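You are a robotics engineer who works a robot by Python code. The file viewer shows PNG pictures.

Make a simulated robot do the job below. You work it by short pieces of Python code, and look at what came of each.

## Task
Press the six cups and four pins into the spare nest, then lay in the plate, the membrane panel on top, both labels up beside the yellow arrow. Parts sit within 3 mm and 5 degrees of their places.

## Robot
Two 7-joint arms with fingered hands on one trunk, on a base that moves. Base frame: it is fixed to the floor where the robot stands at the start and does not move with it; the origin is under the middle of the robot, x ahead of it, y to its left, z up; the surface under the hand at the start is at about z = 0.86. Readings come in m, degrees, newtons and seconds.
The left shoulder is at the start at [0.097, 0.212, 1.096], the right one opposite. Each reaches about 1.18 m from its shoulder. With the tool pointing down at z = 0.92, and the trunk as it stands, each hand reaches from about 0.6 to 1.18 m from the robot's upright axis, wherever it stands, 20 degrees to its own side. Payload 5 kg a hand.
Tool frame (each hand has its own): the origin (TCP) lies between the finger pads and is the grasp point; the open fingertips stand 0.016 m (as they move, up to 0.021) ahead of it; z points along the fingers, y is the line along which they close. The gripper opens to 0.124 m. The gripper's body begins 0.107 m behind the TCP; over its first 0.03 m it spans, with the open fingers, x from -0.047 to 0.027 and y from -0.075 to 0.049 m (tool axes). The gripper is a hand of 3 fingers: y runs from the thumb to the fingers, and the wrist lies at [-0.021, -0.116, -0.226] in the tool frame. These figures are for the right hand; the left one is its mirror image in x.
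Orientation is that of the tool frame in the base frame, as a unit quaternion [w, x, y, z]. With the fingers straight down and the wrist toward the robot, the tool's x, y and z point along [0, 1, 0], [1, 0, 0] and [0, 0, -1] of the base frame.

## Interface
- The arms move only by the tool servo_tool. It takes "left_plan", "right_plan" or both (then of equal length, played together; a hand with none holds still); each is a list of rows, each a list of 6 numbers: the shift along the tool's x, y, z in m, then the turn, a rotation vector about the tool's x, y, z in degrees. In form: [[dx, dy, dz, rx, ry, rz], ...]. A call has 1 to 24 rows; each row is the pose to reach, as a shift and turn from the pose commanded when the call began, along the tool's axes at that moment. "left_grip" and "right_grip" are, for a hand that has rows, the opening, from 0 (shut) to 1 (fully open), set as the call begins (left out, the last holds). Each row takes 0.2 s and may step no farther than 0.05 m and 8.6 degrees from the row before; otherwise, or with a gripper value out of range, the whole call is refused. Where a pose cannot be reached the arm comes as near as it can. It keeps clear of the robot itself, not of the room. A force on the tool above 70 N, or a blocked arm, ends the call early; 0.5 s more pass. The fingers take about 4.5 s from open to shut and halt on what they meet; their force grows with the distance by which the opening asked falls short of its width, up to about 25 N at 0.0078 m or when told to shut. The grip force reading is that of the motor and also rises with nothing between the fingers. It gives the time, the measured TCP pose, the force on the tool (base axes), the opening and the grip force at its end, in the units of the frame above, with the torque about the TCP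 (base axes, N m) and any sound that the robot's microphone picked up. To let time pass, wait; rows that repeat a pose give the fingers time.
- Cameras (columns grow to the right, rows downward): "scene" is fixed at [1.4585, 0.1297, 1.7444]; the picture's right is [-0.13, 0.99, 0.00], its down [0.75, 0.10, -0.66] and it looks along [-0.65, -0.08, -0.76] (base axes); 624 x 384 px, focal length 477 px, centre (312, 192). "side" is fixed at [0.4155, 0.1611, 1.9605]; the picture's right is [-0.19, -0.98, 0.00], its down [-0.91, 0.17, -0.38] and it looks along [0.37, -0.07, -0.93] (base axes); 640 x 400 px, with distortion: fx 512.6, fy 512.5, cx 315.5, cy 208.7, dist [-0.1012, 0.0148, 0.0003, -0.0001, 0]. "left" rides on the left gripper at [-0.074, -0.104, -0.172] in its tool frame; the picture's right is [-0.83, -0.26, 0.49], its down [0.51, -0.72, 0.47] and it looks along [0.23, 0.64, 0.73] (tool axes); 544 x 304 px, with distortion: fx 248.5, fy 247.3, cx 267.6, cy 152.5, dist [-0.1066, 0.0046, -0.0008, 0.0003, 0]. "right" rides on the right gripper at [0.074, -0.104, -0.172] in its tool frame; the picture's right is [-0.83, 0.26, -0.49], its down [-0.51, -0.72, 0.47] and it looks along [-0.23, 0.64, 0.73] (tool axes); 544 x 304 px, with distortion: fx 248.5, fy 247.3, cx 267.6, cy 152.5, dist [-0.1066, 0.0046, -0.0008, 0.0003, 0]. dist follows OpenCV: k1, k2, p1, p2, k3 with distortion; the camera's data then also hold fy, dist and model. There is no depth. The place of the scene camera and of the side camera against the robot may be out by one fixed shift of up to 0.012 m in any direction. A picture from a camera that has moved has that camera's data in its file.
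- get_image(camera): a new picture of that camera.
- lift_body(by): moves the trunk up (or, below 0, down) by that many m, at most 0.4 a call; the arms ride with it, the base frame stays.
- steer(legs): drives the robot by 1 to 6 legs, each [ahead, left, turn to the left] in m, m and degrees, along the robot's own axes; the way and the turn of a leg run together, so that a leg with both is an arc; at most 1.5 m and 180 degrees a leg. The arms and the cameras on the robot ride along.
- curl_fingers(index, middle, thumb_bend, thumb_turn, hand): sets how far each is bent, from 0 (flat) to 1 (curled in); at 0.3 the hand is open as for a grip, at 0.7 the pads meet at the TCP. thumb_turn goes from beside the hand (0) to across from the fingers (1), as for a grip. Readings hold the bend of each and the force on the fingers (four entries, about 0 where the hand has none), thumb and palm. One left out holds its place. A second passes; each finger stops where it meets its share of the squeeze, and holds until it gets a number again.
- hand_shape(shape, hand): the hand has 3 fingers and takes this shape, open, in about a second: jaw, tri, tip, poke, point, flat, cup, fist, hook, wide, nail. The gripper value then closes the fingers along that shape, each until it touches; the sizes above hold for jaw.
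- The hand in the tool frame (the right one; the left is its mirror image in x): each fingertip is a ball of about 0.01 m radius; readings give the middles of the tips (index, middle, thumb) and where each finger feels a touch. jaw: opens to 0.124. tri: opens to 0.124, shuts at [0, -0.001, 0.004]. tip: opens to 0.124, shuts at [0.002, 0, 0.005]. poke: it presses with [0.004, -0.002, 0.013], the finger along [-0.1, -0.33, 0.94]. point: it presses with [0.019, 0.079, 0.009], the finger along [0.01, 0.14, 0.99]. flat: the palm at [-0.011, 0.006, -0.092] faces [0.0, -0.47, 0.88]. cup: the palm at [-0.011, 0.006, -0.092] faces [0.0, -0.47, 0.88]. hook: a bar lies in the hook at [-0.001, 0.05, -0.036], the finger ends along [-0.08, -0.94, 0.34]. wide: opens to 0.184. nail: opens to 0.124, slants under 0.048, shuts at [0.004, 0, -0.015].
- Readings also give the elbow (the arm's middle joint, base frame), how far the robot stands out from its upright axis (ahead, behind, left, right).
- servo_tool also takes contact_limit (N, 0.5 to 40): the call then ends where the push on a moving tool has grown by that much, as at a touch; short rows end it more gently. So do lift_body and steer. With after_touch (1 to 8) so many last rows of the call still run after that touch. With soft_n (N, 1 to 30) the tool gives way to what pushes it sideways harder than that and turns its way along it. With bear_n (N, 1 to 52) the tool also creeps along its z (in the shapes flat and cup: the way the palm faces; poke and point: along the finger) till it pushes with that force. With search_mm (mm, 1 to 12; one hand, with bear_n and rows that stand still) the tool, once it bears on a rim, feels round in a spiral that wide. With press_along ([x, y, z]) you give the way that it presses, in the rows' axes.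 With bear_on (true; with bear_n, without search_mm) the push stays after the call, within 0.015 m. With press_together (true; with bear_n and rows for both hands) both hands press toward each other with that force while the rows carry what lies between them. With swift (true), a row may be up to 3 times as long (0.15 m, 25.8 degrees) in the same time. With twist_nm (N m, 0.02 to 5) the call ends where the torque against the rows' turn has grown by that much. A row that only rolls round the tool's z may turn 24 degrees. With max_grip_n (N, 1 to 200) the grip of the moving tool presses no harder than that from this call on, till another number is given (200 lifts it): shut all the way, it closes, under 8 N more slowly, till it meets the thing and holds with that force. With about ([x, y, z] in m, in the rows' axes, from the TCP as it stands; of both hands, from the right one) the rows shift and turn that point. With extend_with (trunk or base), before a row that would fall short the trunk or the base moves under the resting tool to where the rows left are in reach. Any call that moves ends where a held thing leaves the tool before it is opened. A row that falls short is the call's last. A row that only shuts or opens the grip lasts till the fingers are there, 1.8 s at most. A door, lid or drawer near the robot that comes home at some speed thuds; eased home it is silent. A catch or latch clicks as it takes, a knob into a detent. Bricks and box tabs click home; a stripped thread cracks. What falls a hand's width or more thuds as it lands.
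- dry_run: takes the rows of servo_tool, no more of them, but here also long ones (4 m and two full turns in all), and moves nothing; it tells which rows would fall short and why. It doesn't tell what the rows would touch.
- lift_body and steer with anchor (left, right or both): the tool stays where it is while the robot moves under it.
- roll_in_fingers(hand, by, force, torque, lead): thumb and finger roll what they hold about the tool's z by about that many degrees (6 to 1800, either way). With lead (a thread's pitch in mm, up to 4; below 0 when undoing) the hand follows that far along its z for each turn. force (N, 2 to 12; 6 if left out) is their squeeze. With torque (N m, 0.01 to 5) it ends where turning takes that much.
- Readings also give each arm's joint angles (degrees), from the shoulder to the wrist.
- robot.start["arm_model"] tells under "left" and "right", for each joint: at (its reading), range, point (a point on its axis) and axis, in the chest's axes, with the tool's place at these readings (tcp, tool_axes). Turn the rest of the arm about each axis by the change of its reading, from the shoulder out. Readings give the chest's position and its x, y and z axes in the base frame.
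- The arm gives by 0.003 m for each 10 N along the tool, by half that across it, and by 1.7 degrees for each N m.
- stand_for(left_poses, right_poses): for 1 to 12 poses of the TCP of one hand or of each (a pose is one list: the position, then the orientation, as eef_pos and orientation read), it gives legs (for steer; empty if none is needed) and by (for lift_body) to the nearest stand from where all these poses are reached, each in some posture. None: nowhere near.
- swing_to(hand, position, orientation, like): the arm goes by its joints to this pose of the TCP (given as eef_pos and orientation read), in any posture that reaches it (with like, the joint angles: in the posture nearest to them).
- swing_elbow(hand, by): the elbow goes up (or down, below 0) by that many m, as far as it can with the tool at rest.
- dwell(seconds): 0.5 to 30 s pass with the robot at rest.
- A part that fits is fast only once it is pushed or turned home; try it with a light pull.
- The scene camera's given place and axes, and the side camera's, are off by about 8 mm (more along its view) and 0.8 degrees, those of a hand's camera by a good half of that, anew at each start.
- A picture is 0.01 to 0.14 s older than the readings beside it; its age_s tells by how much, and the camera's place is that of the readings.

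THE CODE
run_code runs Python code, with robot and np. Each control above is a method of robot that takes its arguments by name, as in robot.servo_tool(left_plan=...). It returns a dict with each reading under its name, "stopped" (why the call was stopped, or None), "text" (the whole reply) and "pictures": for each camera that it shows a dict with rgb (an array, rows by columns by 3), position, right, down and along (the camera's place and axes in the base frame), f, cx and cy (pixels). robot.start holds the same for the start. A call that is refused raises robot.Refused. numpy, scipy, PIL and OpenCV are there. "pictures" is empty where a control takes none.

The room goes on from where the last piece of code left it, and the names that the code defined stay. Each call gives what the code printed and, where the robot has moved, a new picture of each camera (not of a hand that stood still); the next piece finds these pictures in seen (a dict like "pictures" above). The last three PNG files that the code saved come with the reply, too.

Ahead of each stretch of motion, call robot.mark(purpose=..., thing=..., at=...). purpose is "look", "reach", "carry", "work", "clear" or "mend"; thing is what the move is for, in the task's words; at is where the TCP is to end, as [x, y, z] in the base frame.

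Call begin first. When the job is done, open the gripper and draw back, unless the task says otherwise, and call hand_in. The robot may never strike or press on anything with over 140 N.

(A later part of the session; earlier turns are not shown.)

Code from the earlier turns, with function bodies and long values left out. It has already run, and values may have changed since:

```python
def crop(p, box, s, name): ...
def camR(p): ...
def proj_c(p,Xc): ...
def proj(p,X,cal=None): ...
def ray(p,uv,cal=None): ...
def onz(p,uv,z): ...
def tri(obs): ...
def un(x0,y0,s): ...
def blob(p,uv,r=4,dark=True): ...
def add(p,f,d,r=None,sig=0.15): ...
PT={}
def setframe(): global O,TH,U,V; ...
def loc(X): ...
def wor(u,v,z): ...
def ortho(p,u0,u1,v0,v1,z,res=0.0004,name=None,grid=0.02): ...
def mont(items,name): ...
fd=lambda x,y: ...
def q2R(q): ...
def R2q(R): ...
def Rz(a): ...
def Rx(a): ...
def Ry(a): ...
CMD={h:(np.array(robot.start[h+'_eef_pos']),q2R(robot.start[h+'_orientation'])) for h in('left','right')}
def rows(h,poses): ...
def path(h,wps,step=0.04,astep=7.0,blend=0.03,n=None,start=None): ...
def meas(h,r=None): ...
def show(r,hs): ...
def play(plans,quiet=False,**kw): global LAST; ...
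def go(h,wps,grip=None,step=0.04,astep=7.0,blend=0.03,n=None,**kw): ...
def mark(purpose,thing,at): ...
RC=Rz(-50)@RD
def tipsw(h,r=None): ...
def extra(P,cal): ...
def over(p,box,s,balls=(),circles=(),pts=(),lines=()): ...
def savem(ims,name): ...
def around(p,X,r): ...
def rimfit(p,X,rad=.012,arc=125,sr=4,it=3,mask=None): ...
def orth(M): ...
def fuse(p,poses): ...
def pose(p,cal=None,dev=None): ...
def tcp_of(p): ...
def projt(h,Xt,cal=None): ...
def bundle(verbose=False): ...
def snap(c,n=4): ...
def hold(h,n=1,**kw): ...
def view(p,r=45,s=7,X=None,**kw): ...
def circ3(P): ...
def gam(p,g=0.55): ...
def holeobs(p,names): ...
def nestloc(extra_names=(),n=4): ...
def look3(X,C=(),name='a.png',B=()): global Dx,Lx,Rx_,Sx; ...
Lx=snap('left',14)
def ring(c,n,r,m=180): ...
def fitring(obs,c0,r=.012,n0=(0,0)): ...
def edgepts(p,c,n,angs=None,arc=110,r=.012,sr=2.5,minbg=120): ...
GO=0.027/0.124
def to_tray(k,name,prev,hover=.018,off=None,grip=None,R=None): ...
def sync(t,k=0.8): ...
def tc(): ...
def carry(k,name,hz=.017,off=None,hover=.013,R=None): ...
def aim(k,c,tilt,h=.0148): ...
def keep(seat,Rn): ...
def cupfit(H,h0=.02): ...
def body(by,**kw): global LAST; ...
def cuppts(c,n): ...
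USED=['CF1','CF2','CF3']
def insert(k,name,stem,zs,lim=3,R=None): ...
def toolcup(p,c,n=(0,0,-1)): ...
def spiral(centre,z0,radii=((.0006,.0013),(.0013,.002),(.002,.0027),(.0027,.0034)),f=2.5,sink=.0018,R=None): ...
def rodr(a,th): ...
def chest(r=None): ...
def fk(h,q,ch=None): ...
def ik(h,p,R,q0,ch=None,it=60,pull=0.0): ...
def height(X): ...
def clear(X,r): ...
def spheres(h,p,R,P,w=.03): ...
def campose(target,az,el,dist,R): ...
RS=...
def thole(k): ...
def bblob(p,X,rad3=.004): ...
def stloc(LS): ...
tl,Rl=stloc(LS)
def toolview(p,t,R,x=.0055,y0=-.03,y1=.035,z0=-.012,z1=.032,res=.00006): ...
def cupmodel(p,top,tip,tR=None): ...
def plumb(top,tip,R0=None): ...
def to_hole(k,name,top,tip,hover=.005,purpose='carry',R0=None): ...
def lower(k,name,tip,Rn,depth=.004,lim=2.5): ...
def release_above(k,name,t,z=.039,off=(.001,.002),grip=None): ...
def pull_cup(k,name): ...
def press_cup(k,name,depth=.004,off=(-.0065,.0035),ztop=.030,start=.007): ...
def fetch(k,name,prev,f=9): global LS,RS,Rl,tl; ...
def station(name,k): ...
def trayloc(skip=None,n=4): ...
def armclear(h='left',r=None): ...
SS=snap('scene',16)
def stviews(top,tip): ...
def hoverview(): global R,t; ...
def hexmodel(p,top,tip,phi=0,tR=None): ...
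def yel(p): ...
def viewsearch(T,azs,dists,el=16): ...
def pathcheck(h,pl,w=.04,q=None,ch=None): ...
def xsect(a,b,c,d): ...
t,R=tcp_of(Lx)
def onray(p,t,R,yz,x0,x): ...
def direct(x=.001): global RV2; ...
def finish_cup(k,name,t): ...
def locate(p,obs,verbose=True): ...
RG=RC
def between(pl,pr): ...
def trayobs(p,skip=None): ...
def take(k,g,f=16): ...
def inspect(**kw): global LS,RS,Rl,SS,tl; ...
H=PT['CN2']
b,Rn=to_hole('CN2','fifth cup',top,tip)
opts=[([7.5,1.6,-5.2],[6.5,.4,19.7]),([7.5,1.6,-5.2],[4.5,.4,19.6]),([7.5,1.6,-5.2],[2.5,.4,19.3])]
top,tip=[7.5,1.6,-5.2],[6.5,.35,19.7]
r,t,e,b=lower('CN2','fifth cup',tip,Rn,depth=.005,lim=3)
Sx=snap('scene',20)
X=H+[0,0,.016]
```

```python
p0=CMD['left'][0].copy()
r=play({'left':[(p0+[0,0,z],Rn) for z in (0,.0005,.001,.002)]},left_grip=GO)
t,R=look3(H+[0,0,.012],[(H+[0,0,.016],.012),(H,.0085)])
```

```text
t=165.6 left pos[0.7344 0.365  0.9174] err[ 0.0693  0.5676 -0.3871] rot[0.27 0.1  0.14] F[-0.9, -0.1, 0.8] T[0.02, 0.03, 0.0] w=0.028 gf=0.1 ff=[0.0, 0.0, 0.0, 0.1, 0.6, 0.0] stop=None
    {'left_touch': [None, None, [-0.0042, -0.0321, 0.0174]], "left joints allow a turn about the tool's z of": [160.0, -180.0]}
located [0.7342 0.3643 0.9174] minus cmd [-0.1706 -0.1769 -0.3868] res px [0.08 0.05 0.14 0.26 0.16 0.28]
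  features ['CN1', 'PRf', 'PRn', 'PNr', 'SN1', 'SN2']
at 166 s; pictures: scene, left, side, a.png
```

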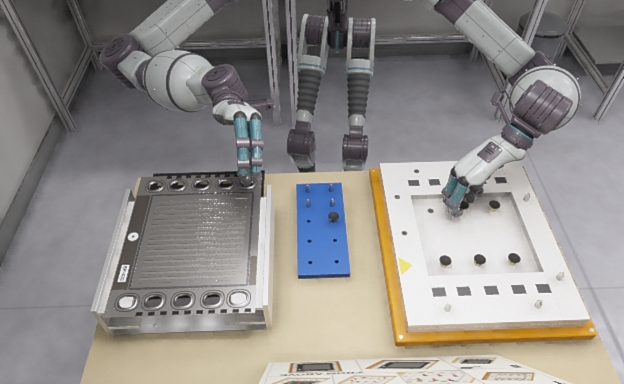

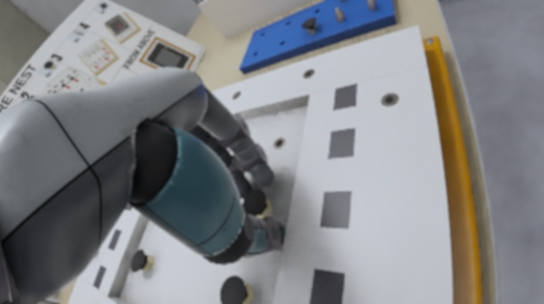

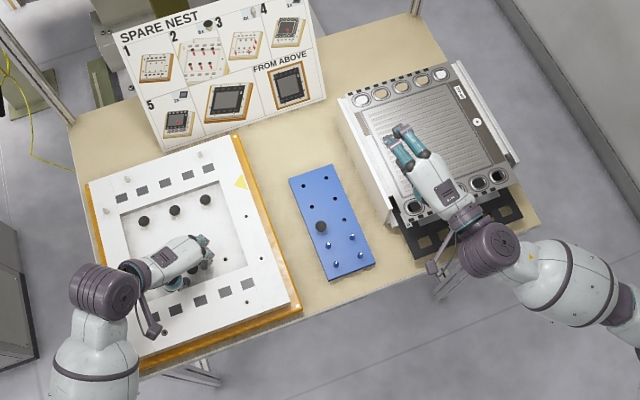

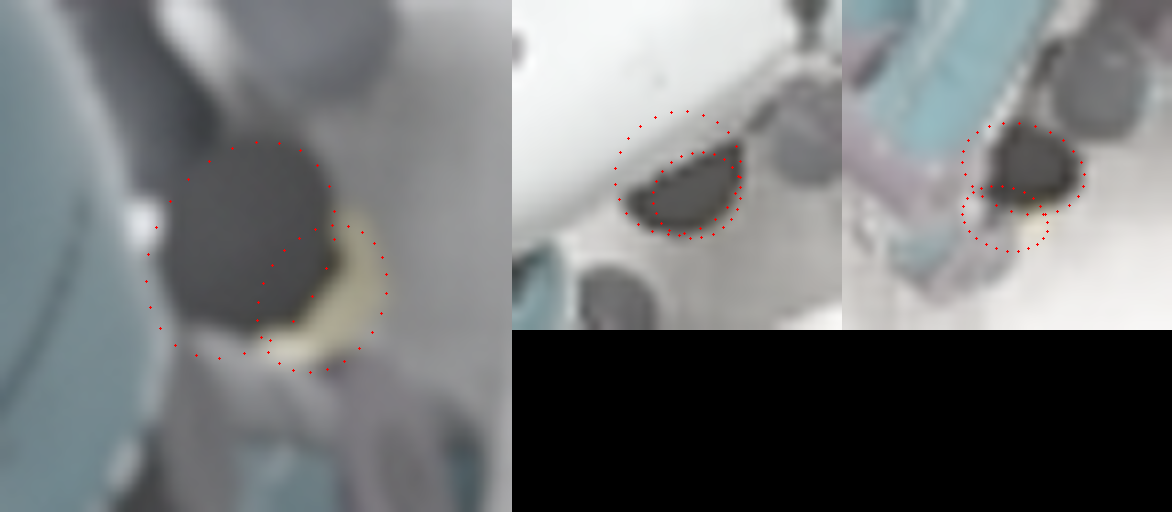

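```python
def rise_press(k,name):
    H=PT[k]; p0,R0=CMD['left']; c=H-RC@np.array([.003,.002,0])
    mark('work',name,H+[0,0,.03])
    play({'left':path('left',[(p0+[0,0,.008],R0),(c+[0,0,.037],RC)],n=4,blend=.01)})
    r=press_cup(k,name,start=.005,off=np.array([-.008,.0045]))
    if 'snap' in str(r.get('heard')):
        r=pull_cup(k,name); return r['left_force'][2]<-1.5
    return False
ok=rise_press('CN2','fifth cup'); print(ok)
if ok:
    OFFC=np.array([.0045,.001,.0005])
    g=to_tray('KL3','sixth cup','fifth cup',hover=.021,R=RG)
    take('KL3',g); station('sixth cup','CN1')
```

```text
t=166.9 left pos[0.7372 0.3676 0.9354] err[-0.0338  0.2098 -0.725 ] rot[-0.15  0.07  0.24] F[-0.7, 0.3, -0.3] T[0.0, 0.0, 0.0] w=0.0253 gf=0.2 ff=[0.0, 0.0, 0.0, 0.0, 0.1, 0.0] stop=None
    {"left joints allow a turn about the tool's z of": [150.0, -180.0]}
t=169.8 left pos[0.7443 0.3771 0.9307] err[0.2467 0.7241 5.575 ] rot[-0.32 -0.12  0.24] F[1.2, 0.5, 9.8] T[-0.13, 0.02, 0.01] w=0.0 gf=2.9 ff=[12.6, 0.0, 0.1, 0.0, 0.0, 0.0] stop=None
    {'left_touch': [[-0.0123, 0.0063, 0.0126], None, None], "left joints allow a turn about the tool's z of": [150.0, -180.0], 'heard': 'snap'}
located [0.7446 0.3753 0.9299] minus cmd [ 0.5848 -1.0451  4.7812] res px [0.27 0.16 0.07 0.13 0.19 0.27 0.14]
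  features ['CN1', 'PRf', 'PRn', 'PNr', 'SN1', 'SN2', 'SN3']
   TCP over floor 30.781163893736306
t=172.4 left pos[0.7392 0.3682 0.9182] err[1.5163 1.3461 0.575 ] rot[-0.15  0.07  0.13] F[0.7, -0.3, 0.1] T[-0.03, 0.02, -0.05] w=0.024 gf=0.1 ff=[0.0, 0.0, 0.1, 0.0, 0.1, 0.0] stop=None
    {"left joints allow a turn about the tool's z of": [150.0, -180.0]}
t=173.5 left pos[0.7374 0.3674 0.9176] err[-0.2837  0.5461 -0.025 ] rot[0.   0.   0.13] F[0.5, -0.1, 0.6] T[0.0, 0.01, 0.03] w=0.0176 gf=6.6 ff=[3.9, 2.0, 0.0, 0.0, 5.5, 0.0] stop=None
    {'left_mean force': [0.6, -0.63, 0.03], 'left_touch': [[-0.0037, 0.0116, 0.0028], [0.0095, 0.0108, 0.0031], [0.0001, -0.0109, 0.0028]], 'right_mean force': [-0.12, -0.08, -0.17], "left joints allow a turn about the tool's z of": [150.0, -180.0]}
t=174.1 left pos[0.7387 0.3657 0.9186] err[ 1.0163 -1.1539 -1.625 ] rot[-0.04  0.11  0.13] F[1.0, -0.5, -2.4] T[-0.01, 0.01, -0.01] w=0.0165 gf=9.2 ff=[5.2, 2.7, 0.1, 0.0, 5.8, 0.1] stop=None
    {'left_touch': [[-0.0044, 0.0112, 0.0036], [0.0102, 0.0107, 0.0034], [0.0003, -0.0106, 0.0038]], "left joints allow a turn about the tool's z of": [150.0, -180.0]}
True
t=176.4 left pos[0.7379 0.3673 0.934 ] err[0.2163 0.4461 1.775 ] rot[0.   0.   0.13] F[-0.1, 0.2, -0.1] T[0.0, 0.01, 0.0] w=0.0239 gf=0.1 ff=[0.0, 0.1, 0.0, 0.1, 0.1, 0.0] stop=None
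    {"left joints allow a turn about the tool's z of": [150.0, -180.0]}
t=179.2 left pos[0.7871 0.0838 0.9137] err[1.2293 0.7409 0.7013] rot[0.   0.   0.13] F[0.2, -0.4, 0.2] T[0.0, 0.01, 0.01] w=0.0239 gf=0.1 ff=[0.0, 0.0, 0.0, 0.0, 0.0, 0.0] stop=None
    {"left joints allow a turn about the tool's z of": [170.0, -120.0]}
[0.4365, 0.4321, 0.9163]
located [0.7875 0.0832 0.9135] minus cmd [1.6595 0.1784 0.4988] res px [0.05]
t=180.2 left pos[0.7862 0.0837 0.8936] err[0.3293 0.6409 1.6013] rot[-0.15  0.07  0.09] F[-1.0, 0.4, 2.7] T[0.02, 0.04, 0.0] w=0.0239 gf=0.1 ff=[0.3, 0.0, 0.1, 0.1, 2.2, 0.0] stop=None
    {'left_touch': [[-0.0137, 0.0246, 0.0174], None, [-0.0056, -0.0288, 0.017]], "left joints allow a turn about the tool's z of": [160.0, -80.0]}
t=181.5 left pos[0.786  0.0833 0.8918] err[ 0.1293  0.2409 -0.1987] rot[-0.04  0.11  0.13] F[-1.6, -0.7, -0.5] T[0.0, 0.03, 0.03] w=0.0142 gf=11.5 ff=[3.3, 3.2, 0.0, 0.0, 6.0, 0.0] stop=None
    {'left_mean force': [-0.38, 0.19, 1.57], 'left_touch': [[-0.0021, 0.0094, 0.0019], [0.0126, 0.0098, -0.0014], [0.004, -0.0069, 0.0002]], 'right_mean force': [-0.1, -0.27, 0.13], "left joints allow a turn about the tool's z of": [160.0, -80.0]}
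   touch circle [5.3924 3.013  0.0857] 10.0 tilt [-12.6   1.1] tips [[-0.0085, 0.0122, 0.0037], [0.016, 0.0157, 0.0034], [-0.0018, -0.0129, 0.0024]]
[0.4287, 0.4362, 0.9049] [0.138 0.063 0.053 0.039 0.06  0.148 0.108 0.337 0.202]
t=183.9 left pos[0.7992 0.0704 1.0511] err[-0.8  0.4  1.1] rot[-0.15  0.07  0.24] F[-0.5, 0.0, -0.8] T[0.01, -0.03, -0.02] w=0.0132 gf=10.5 ff=[3.2, 4.7, 0.1, 0.0, 6.3, 0.1] stop=None
    {'left_touch': [[-0.0025, 0.0087, -0.0001], [0.0118, 0.0095, 0.0016], [0.0037, -0.0071, -0.0005]], "left joints allow a turn about the tool's z of": [160.0, -190.0]}
   touch circle [5.0664 2.5366 0.3357] 9.8 tilt [6.5 4. ] tips [[-0.0092, 0.0105, 0.0047], [0.016, 0.0157, 0.0034], [-0.0003, -0.0137, 0.0023]]
located [0.7998 0.0702 1.0497] minus cmd [-0.193   0.1966 -0.3024] res px [0.2  0.16 0.3  0.08]
located [ 0.8493 -0.0757  1.0709] minus cmd [-1.3656  0.0148 -0.091 ] res px [0.3  0.08 0.19]
at 184 s; pictures: scene, left, side, a.png
```

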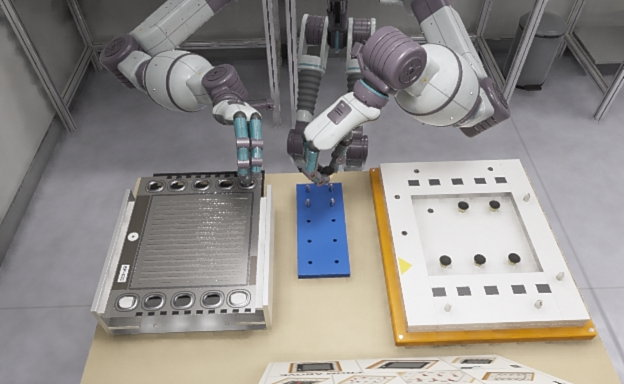

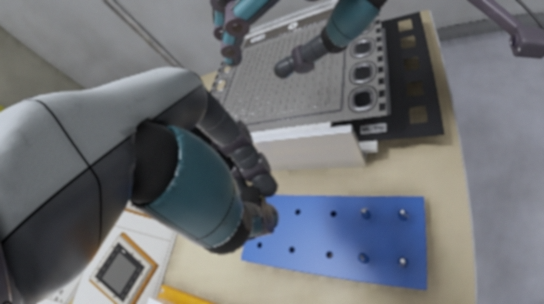

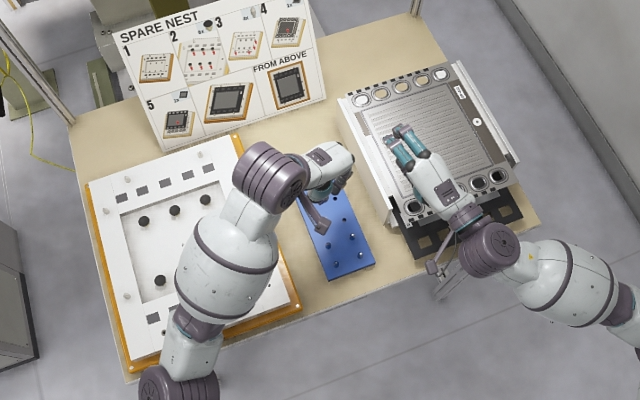

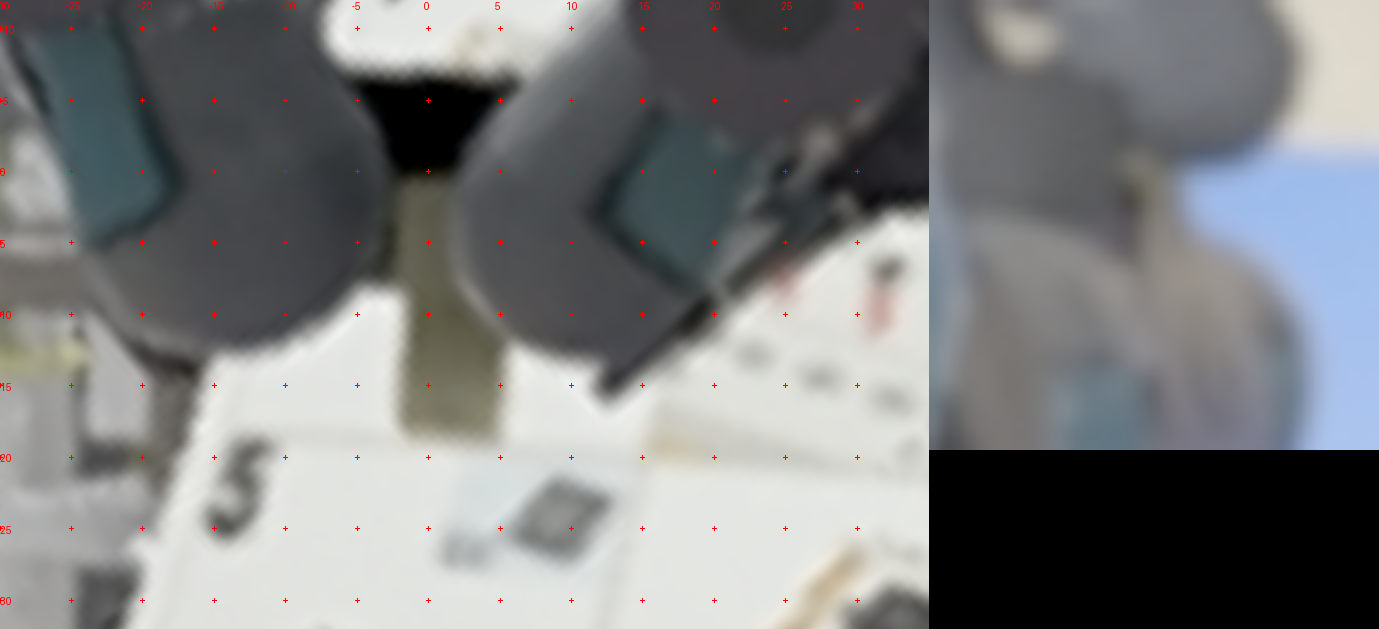

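```python
top,tip=[7.3,2.9,-5.2],[6.3,1.5,19.7]
H=PT['CN1']; USED.append('CN1')
sv=view(gam(SS),10,22,X=tl-[0,0,.002],pts=cupmodel(SS,top,tip,(tl,Rl)))
b,Rn=to_hole('CN1','sixth cup',top,tip); tc()
hoverview(); Lx['f32']=snap('left',12)['f32']
savem([over(yel(Lx),(235,180,275,220),12,pts=hexmodel(Lx,top,tip,phi=0)),over(gam(Lx,.45),(235,180,275,220),12,pts=hexmodel(Lx,top,tip,phi=0)),sv],'a.png')
```

```text
t=186.6 left pos[0.7448 0.2961 0.9214] err[-0.8631 -0.0314 -1.9926] rot[0.06 0.32 0.28] F[-0.1, 0.3, 0.2] T[0.03, -0.01, 0.0] w=0.0132 gf=10.9 ff=[3.1, 4.8, 0.1, 0.1, 6.2, 0.1] stop=None
    {'left_touch': [[-0.0023, 0.0077, 0.0005], [0.0121, 0.0095, 0.0011], [0.0043, -0.0071, -0.0014]], "left joints allow a turn about the tool's z of": [160.0, -90.0]}
[0.318, 0.559, 0.9259]
   touch circle [ 5.7164  2.3519 -0.0499] 9.7 tilt [1.4 7.9] tips [[-0.0092, 0.0105, 0.0047], [0.016, 0.0157, 0.0034], [-0.0003, -0.0137, 0.0023]]
located [0.7457 0.2961 0.9221] minus cmd [ 0.0207  0.0025 -1.3008] res px [0.1  0.45 0.57]
  features ['PRn', 'PNr', 'SN1']
stem off hole [-0.0387  0.0536  3.6844]
at 187 s; pictures: scene, left, side, b.png, a.png
```

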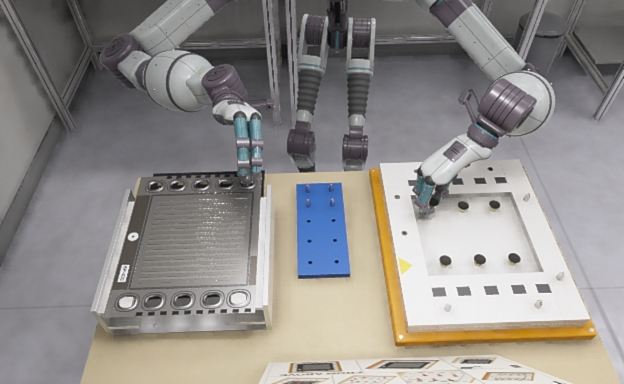

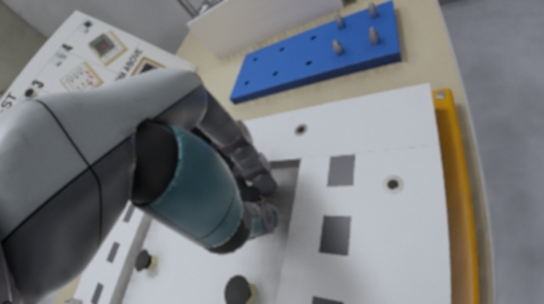

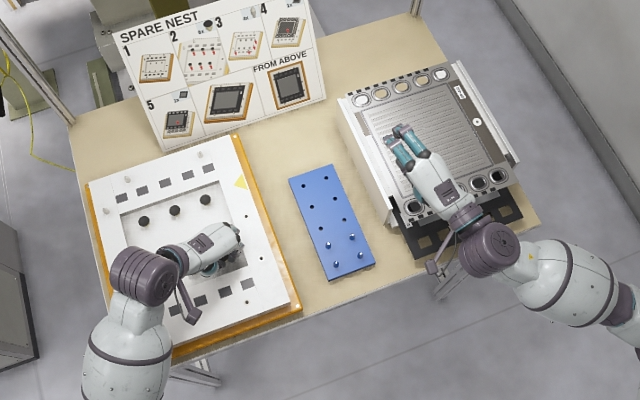

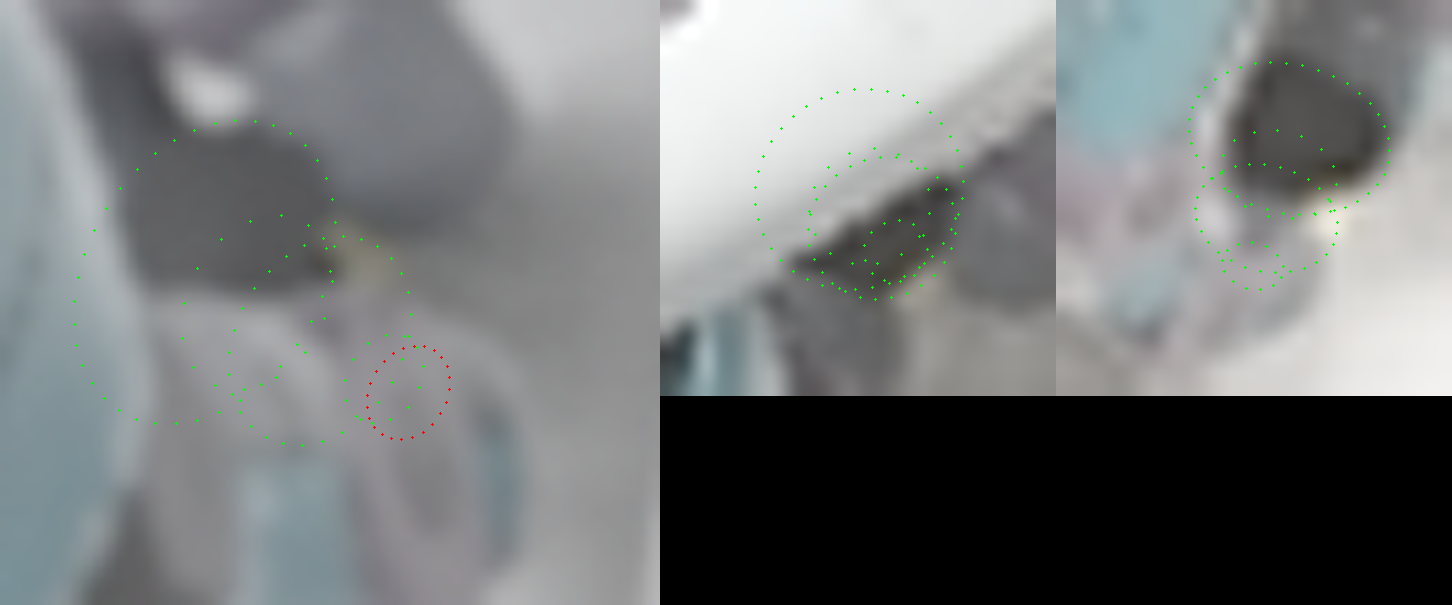

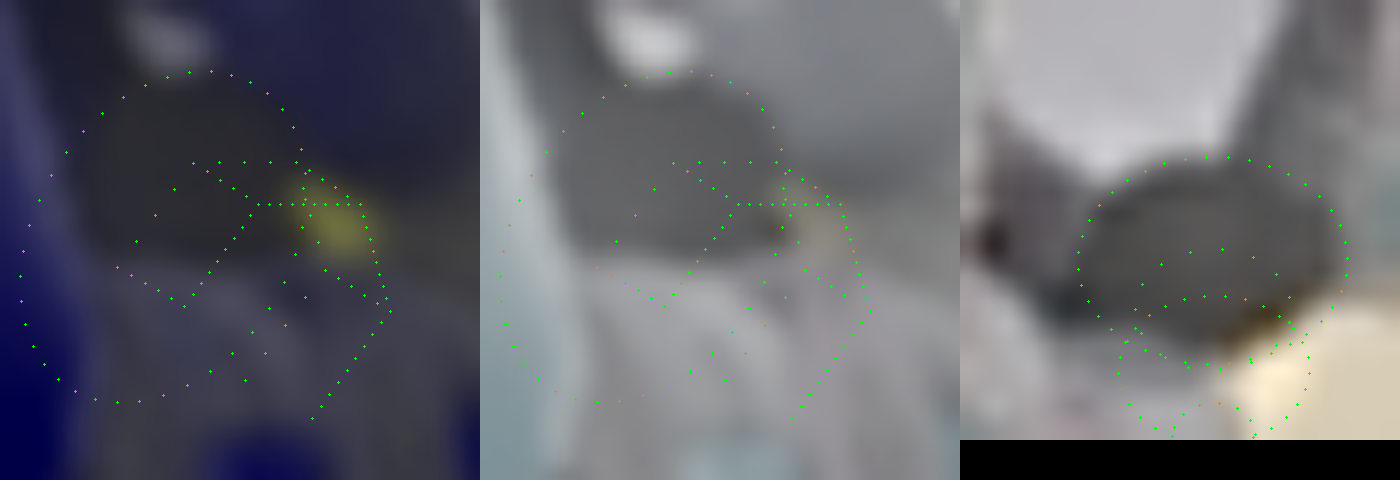

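```python
sync(t,1); tip=[6.1,1.5,19.7]
r,t,e,b=lower('CN1','sixth cup',tip,Rn,depth=.005,lim=3)
hoverview()
```

```text
t=188.9 left pos[0.7437 0.295  0.9177] err[-2.116  -1.2601  4.2993] rot[0.06 0.32 0.28] F[0.4, 0.3, 1.5] T[0.01, -0.01, -0.02] w=0.0113 gf=14.6 ff=[3.9, 7.5, 0.1, 0.0, 8.7, 0.0] stop=stopped in row 9 (left hand): the force on the tool changed by as much as was asked; the commanded pose now lies on the row's line, as far along as the tool got
    {'left_touch': [[-0.0021, 0.0083, -0.0004], [0.0125, 0.0087, 0.0025], [0.004, -0.0076, -0.0002]], "left joints allow a turn about the tool's z of": [160.0, -90.0], 'stopped in row 9 (left hand)': "the force on the tool changed by as much as was asked; the commanded pose now lies on the row's line, as far along as the tool got"}
located [0.7447 0.2958 0.9172] minus cmd [ 0.9776  0.8478 -0.4715] res px [0.01 0.65 0.69]
  features ['PRn', 'PNr', 'SN1']
stem off hole [-1.2239 -0.3507 -1.1948]
located [0.7448 0.2957 0.9171] minus cmd [-1.0406 -0.5129 -0.1462] res px [0.05 0.49 0.74]
  features ['PRn', 'PNr', 'SN1']
stem off hole [-1.1063 -0.4872 -1.3385]
at 189 s; pictures: scene, left, side, b.png
```

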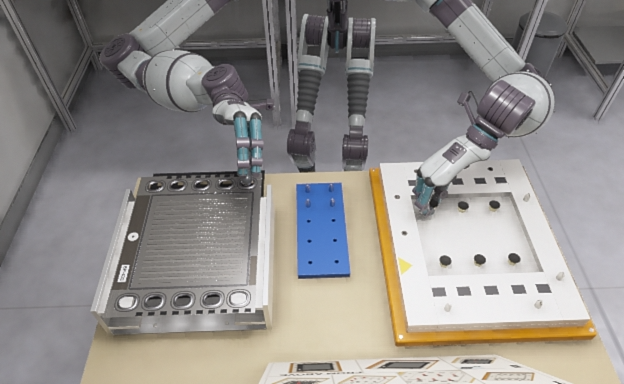

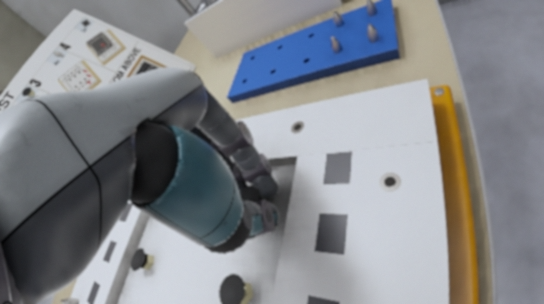

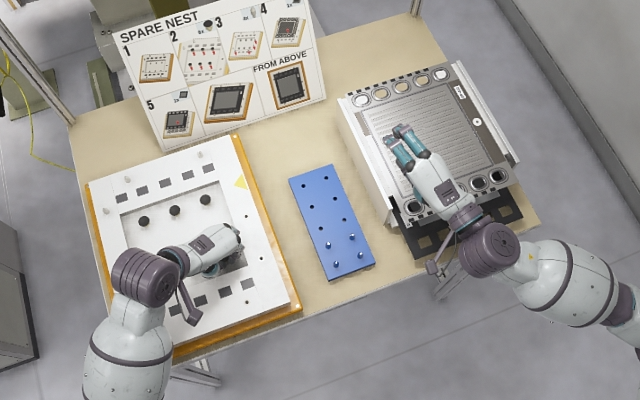

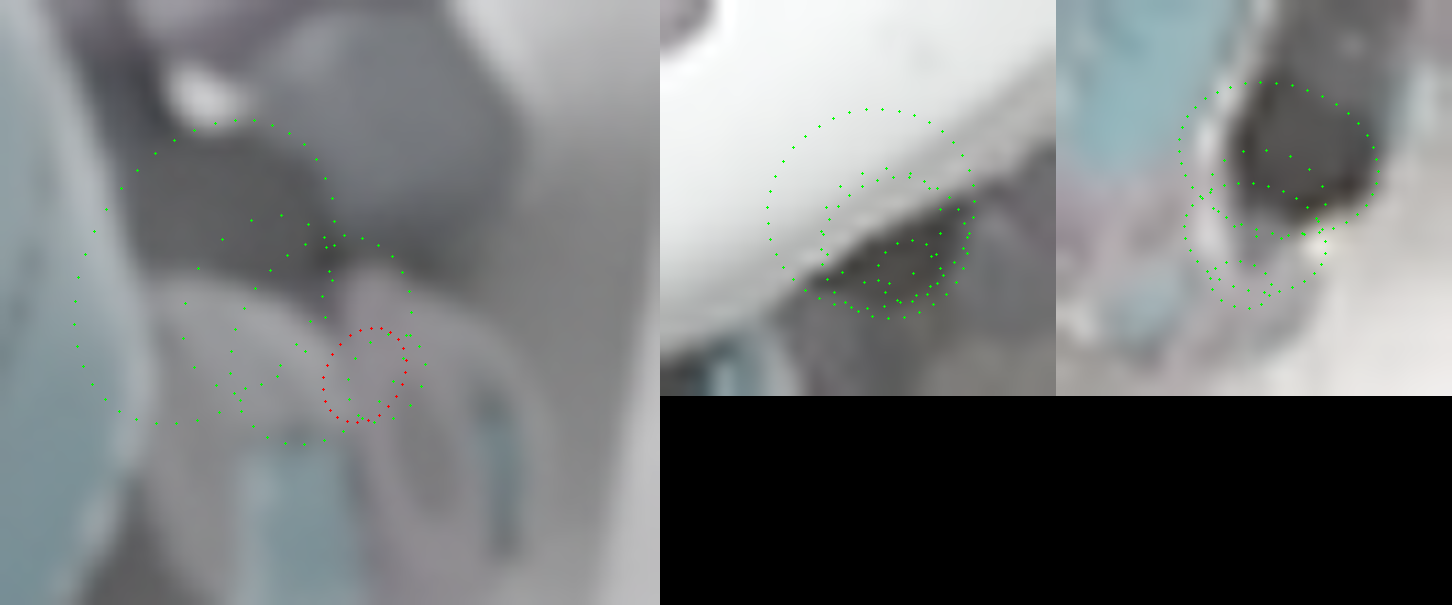

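```python
def slide_in(t,Rn,f=2.5,over_=1.3):
    e=(t+Rn@(np.array(tip)/1000)-H)*[1,1,0]; CMD['left']=(t,Rn)
    r=play({'left':[(t-e*s*over_,Rn) for s in (.25,.5,.75,1,1,1)]},bear_n=f)
    p,t2,R=nestloc(n=3); CMD['left']=(np.r_[(t-e*over_)[:2],t2[2]],Rn)
slide_in(t,Rn); hoverview()
```

```text
t=190.5 left pos[0.7455 0.2966 0.9181] err[-0.6282  0.1861  1.0176] rot[0.06 0.32 0.28] F[-1.1, 0.4, 2.8] T[0.01, 0.01, -0.02] w=0.0092 gf=16.3 ff=[5.4, 10.2, 0.0, 0.0, 11.8, 0.0] stop=None
    {'left_mean force': [-1.11, -0.01, 2.23], 'left_touch': [[-0.0013, 0.0082, 0.0005], [0.0119, 0.0089, 0.0025], [0.0039, -0.007, 0.0009]], 'right_mean force': [-0.13, 0.29, 0.05], "left joints allow a turn about the tool's z of": [160.0, -170.0]}
located [0.7459 0.2962 0.9174] minus cmd [ 0.3568 -0.4406 -0.7   ] res px [0.11 0.47 0.74]
  features ['PRn', 'PNr', 'SN1']
located [0.746  0.296  0.9173] minus cmd [-0.166  -0.3917 -0.1301] res px [0.13 0.37 0.75]
  features ['PRn', 'PNr', 'SN1']
stem off hole [ 0.0753 -0.214  -1.1531]
at 191 s; pictures: scene, side, b.png
```

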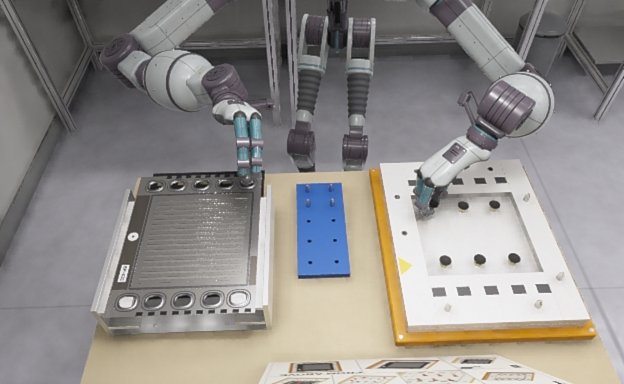

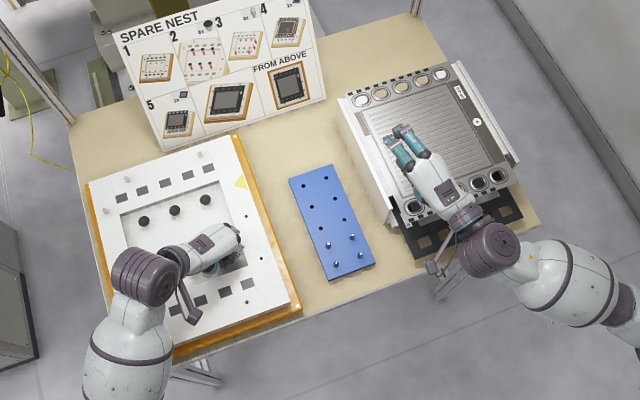

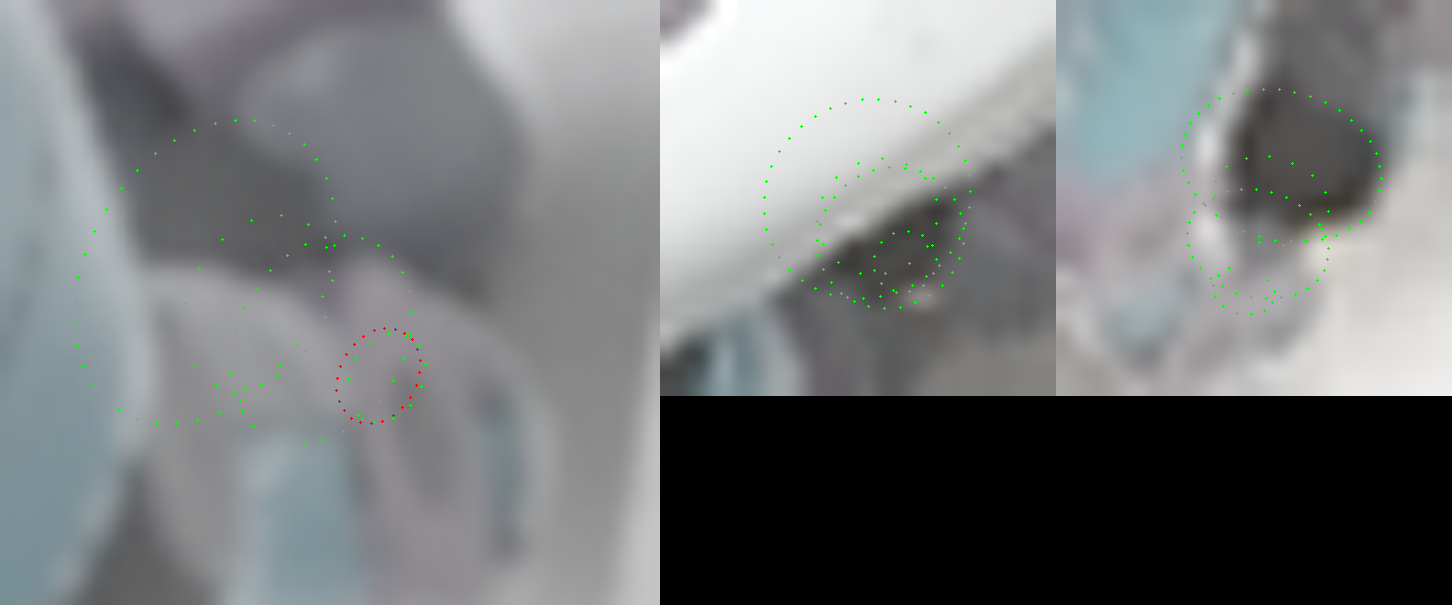

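```python
z0=t[2]; ok=spiral(b,z0,radii=((.0006,.0013),(.0013,.002)),R=Rn,sink=.001); hoverview()
```

```text
t=192.6 left pos[0.7464 0.2962 0.917 ] err[-0.716  -0.0598 -0.4   ] rot[0.17 0.36 0.28] F[-1.2, 0.5, -1.5] T[0.01, 0.0, -0.02] w=0.0091 gf=10.9 ff=[2.7, 9.8, 0.0, 0.1, 9.2, 0.0] stop=None
    {'left_touch': [[-0.0015, 0.0073, 0.0009], [0.0134, 0.0091, 0.0019], [0.0045, -0.0077, 0.0005]], "left joints allow a turn about the tool's z of": [160.0, -170.0]}
   touch circle [6.7318 1.8814 1.1251] 9.9 tilt [3.5 2.9] tips [[-0.0083, 0.0076, 0.0037], [0.0177, 0.0141, 0.0035], [0.0003, -0.0127, 0.0026]]
located [0.7475 0.2964 0.9166] minus cmd [ 1.1189  0.2077 -0.4127] res px [0.11 0.49 0.6 ]
  features ['PRn', 'PNr', 'SN1']
   sunk 0.6825230691049899
t=194.7 left pos[0.7466 0.2966 0.9161] err[-1.216   0.3403 -0.4873] rot[0.13 0.47 0.24] F[-1.4, 1.3, 3.0] T[0.01, 0.08, 0.02] w=0.0089 gf=16.3 ff=[4.3, 12.1, 0.0, 0.0, 15.3, 0.0] stop=None
    {'left_touch': [[-0.0021, 0.008, -0.0011], [0.0122, 0.0089, 0.0026], [0.0027, -0.0083, 0.0043]], "left joints allow a turn about the tool's z of": [160.0, -170.0]}
   touch circle [5.038  1.5362 2.4783] 10.3 tilt [ 14.7 -13.5] tips [[-0.0091, 0.0069, 0.0026], [0.0148, 0.0147, 0.0042], [0.0005, -0.0119, 0.0031]]
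located [0.7474 0.2962 0.9153] minus cmd [ 0.789  -0.3746 -0.8358] res px [0.11 0.43 0.53]
  features ['PRn', 'PNr', 'SN1']
   sunk 2.0056370179606375
located [0.7475 0.296  0.9151] minus cmd [-0.2836 -0.2119 -0.212 ] res px [0.11 0.33 0.53]
  features ['PRn', 'PNr', 'SN1']
stem off hole [ 1.6474 -0.176  -3.3684]
at 195 s; pictures: scene, side, b.png
```

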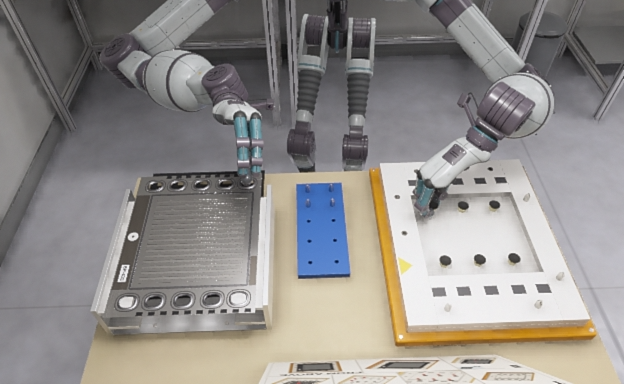

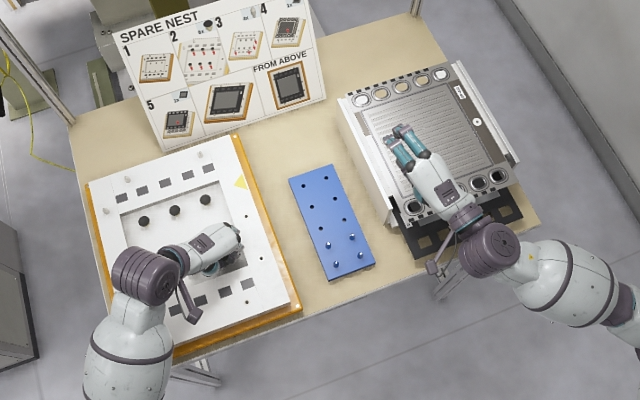

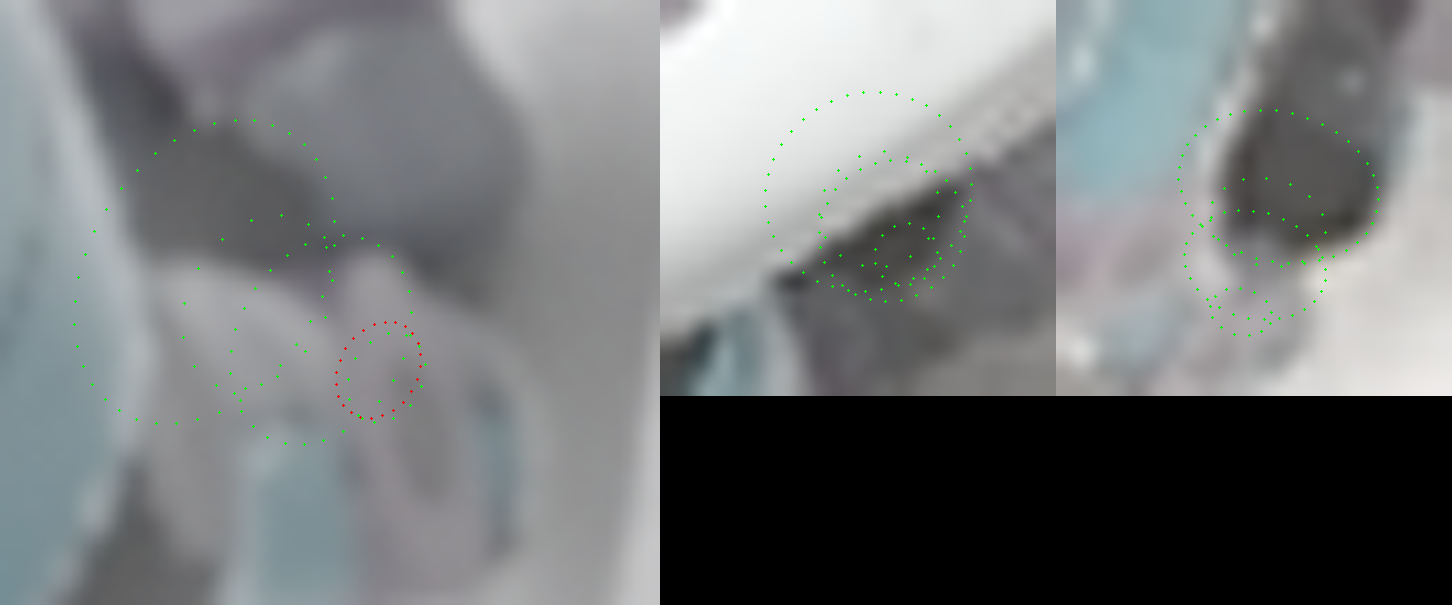

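```python
CMD['left']=(t,Rn)
q=np.r_[b[:2]+[-.0015,0],t[2]]
r=play({'left':[(t+(q-t)*s,Rn) for s in (.3,.65,1,1,1)]}); hoverview()
```

```text
t=195.9 left pos[0.7451 0.2976 0.9162] err[0.784  1.3399 1.1478] rot[0.24 0.15 0.29] F[2.9, -1.1, 2.5] T[0.04, -0.02, -0.01] w=0.0076 gf=16.2 ff=[6.5, 14.9, 0.1, 0.0, 15.3, 0.0] stop=None
    {'left_mean force': [1.77, -1.03, 2.55], 'left_touch': [[-0.0012, 0.0094, -0.0002], [0.0122, 0.0101, 0.0029], [0.0029, -0.0085, 0.0032]], 'right_mean force': [-0.24, -0.24, -0.22], "left joints allow a turn about the tool's z of": [160.0, -170.0]}
located [0.7462 0.2968 0.9152] minus cmd [1.9189 0.5201 0.1669] res px [0.14 0.42 0.52]
  features ['PRn', 'PNr', 'SN1']
stem off hole [ 0.4047  0.57   -3.1803]
at 196 s; pictures: scene, side, b.png
```

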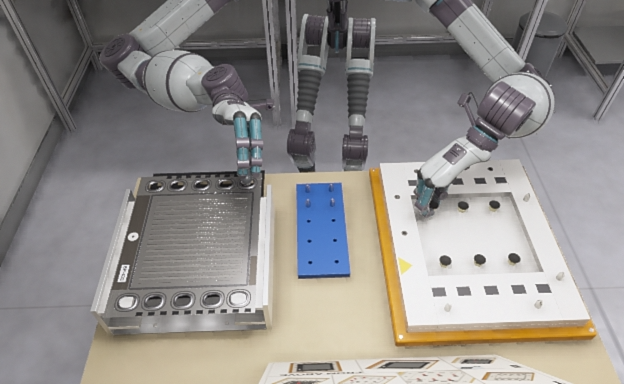

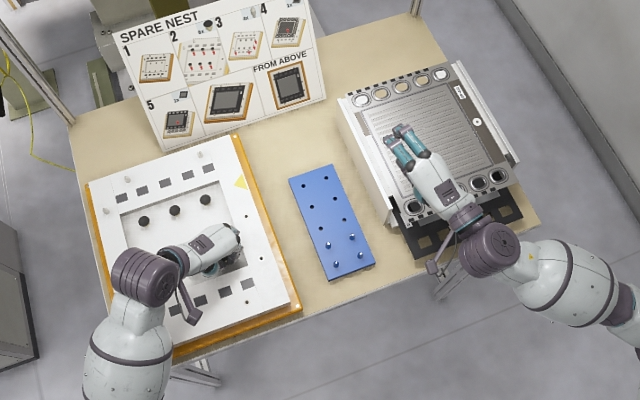

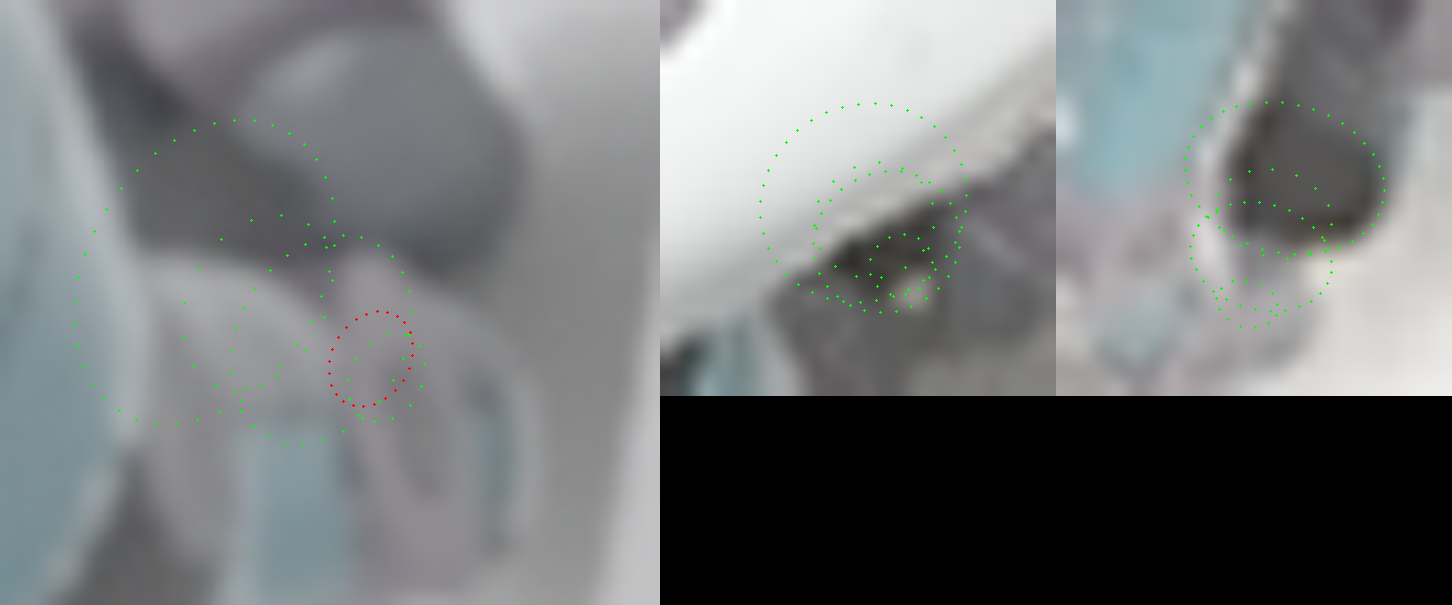

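```python
q=np.r_[(b-RC@[.001,0,0])[:2],t[2]+.0012]
r=play({'left':[(q,Rn)]*3},left_grip=0.017/0.124); print(r['left_fingertips'])
t,R=look3(H+[0,0,.012],[(H+[0,0,.017],.012),(H,.0085)]); print(R.T@(H-t))
```

```text
t=197.0 left pos[0.7463 0.296  0.9169] err[1.25   0.3827 0.4809] rot[0.17 0.36 0.28] F[-0.1, 0.1, 0.9] T[-0.02, -0.02, 0.01] w=0.0192 gf=0.0 ff=[0.1, 0.2, 0.1, 0.1, 0.1, 0.0] stop=None
    {'left_mean force': [0.26, -0.21, 0.9], 'right_mean force': [0.18, 0.06, 0.04], "left joints allow a turn about the tool's z of": [160.0, -170.0]}
[[-0.0087, 0.0125, 0.0036], [0.0156, 0.0205, 0.0039], [0.0016, -0.0161, 0.0032]]
located [0.7462 0.296  0.9156] minus cmd [ 1.1573  0.3931 -0.8407] res px [0.13 0.43 0.56]
  features ['PRn', 'PNr', 'SN1']
[0.0061 0.0013 0.0168]
at 197 s; pictures: scene, left, side, a.png
```

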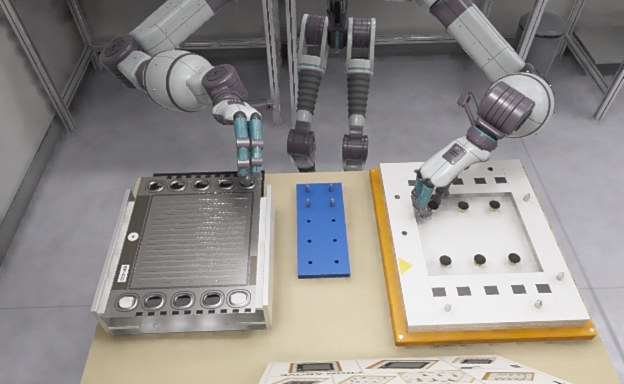

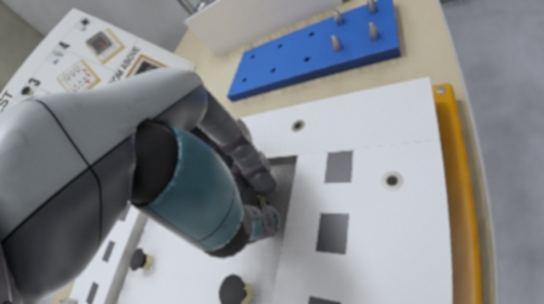

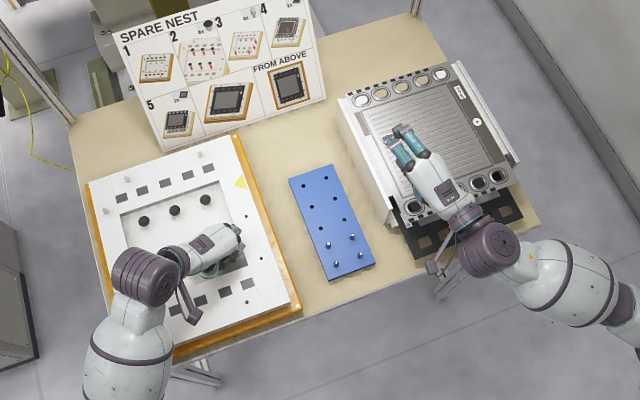

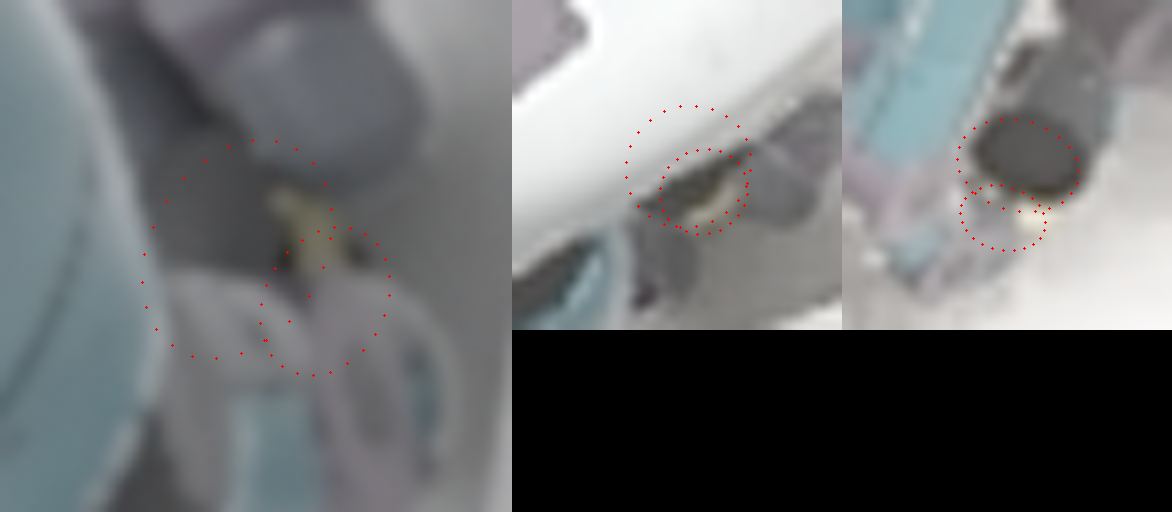

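```python
Sx=snap('scene',20); Dx=snap('side',20); Lx['f32']=snap('left',20)['f32']; X=H+[0,0,.016]
def stretch(p,lo,hi):
    q=dict(p); q['rgb']=np.clip(255*np.clip((p['f32']-lo)/(hi-lo),0,1)**.7,0,255).astype(np.uint8); return q
bb=(235,180,280,220)
savem([over(stretch(Lx,15,90),bb,18)],'a.png')
savem([view(gam(Sx),10,30,X=X),view(gam(Dx),10,30,X=X)],'b.png')
print([int(x) for x in around(Sx,X,10)],[int(x) for x in around(Dx,X,10)])
```

```text
[421, 195, 441, 215] [213, 246, 233, 266]
at 197 s; pictures: a.png, b.png
```

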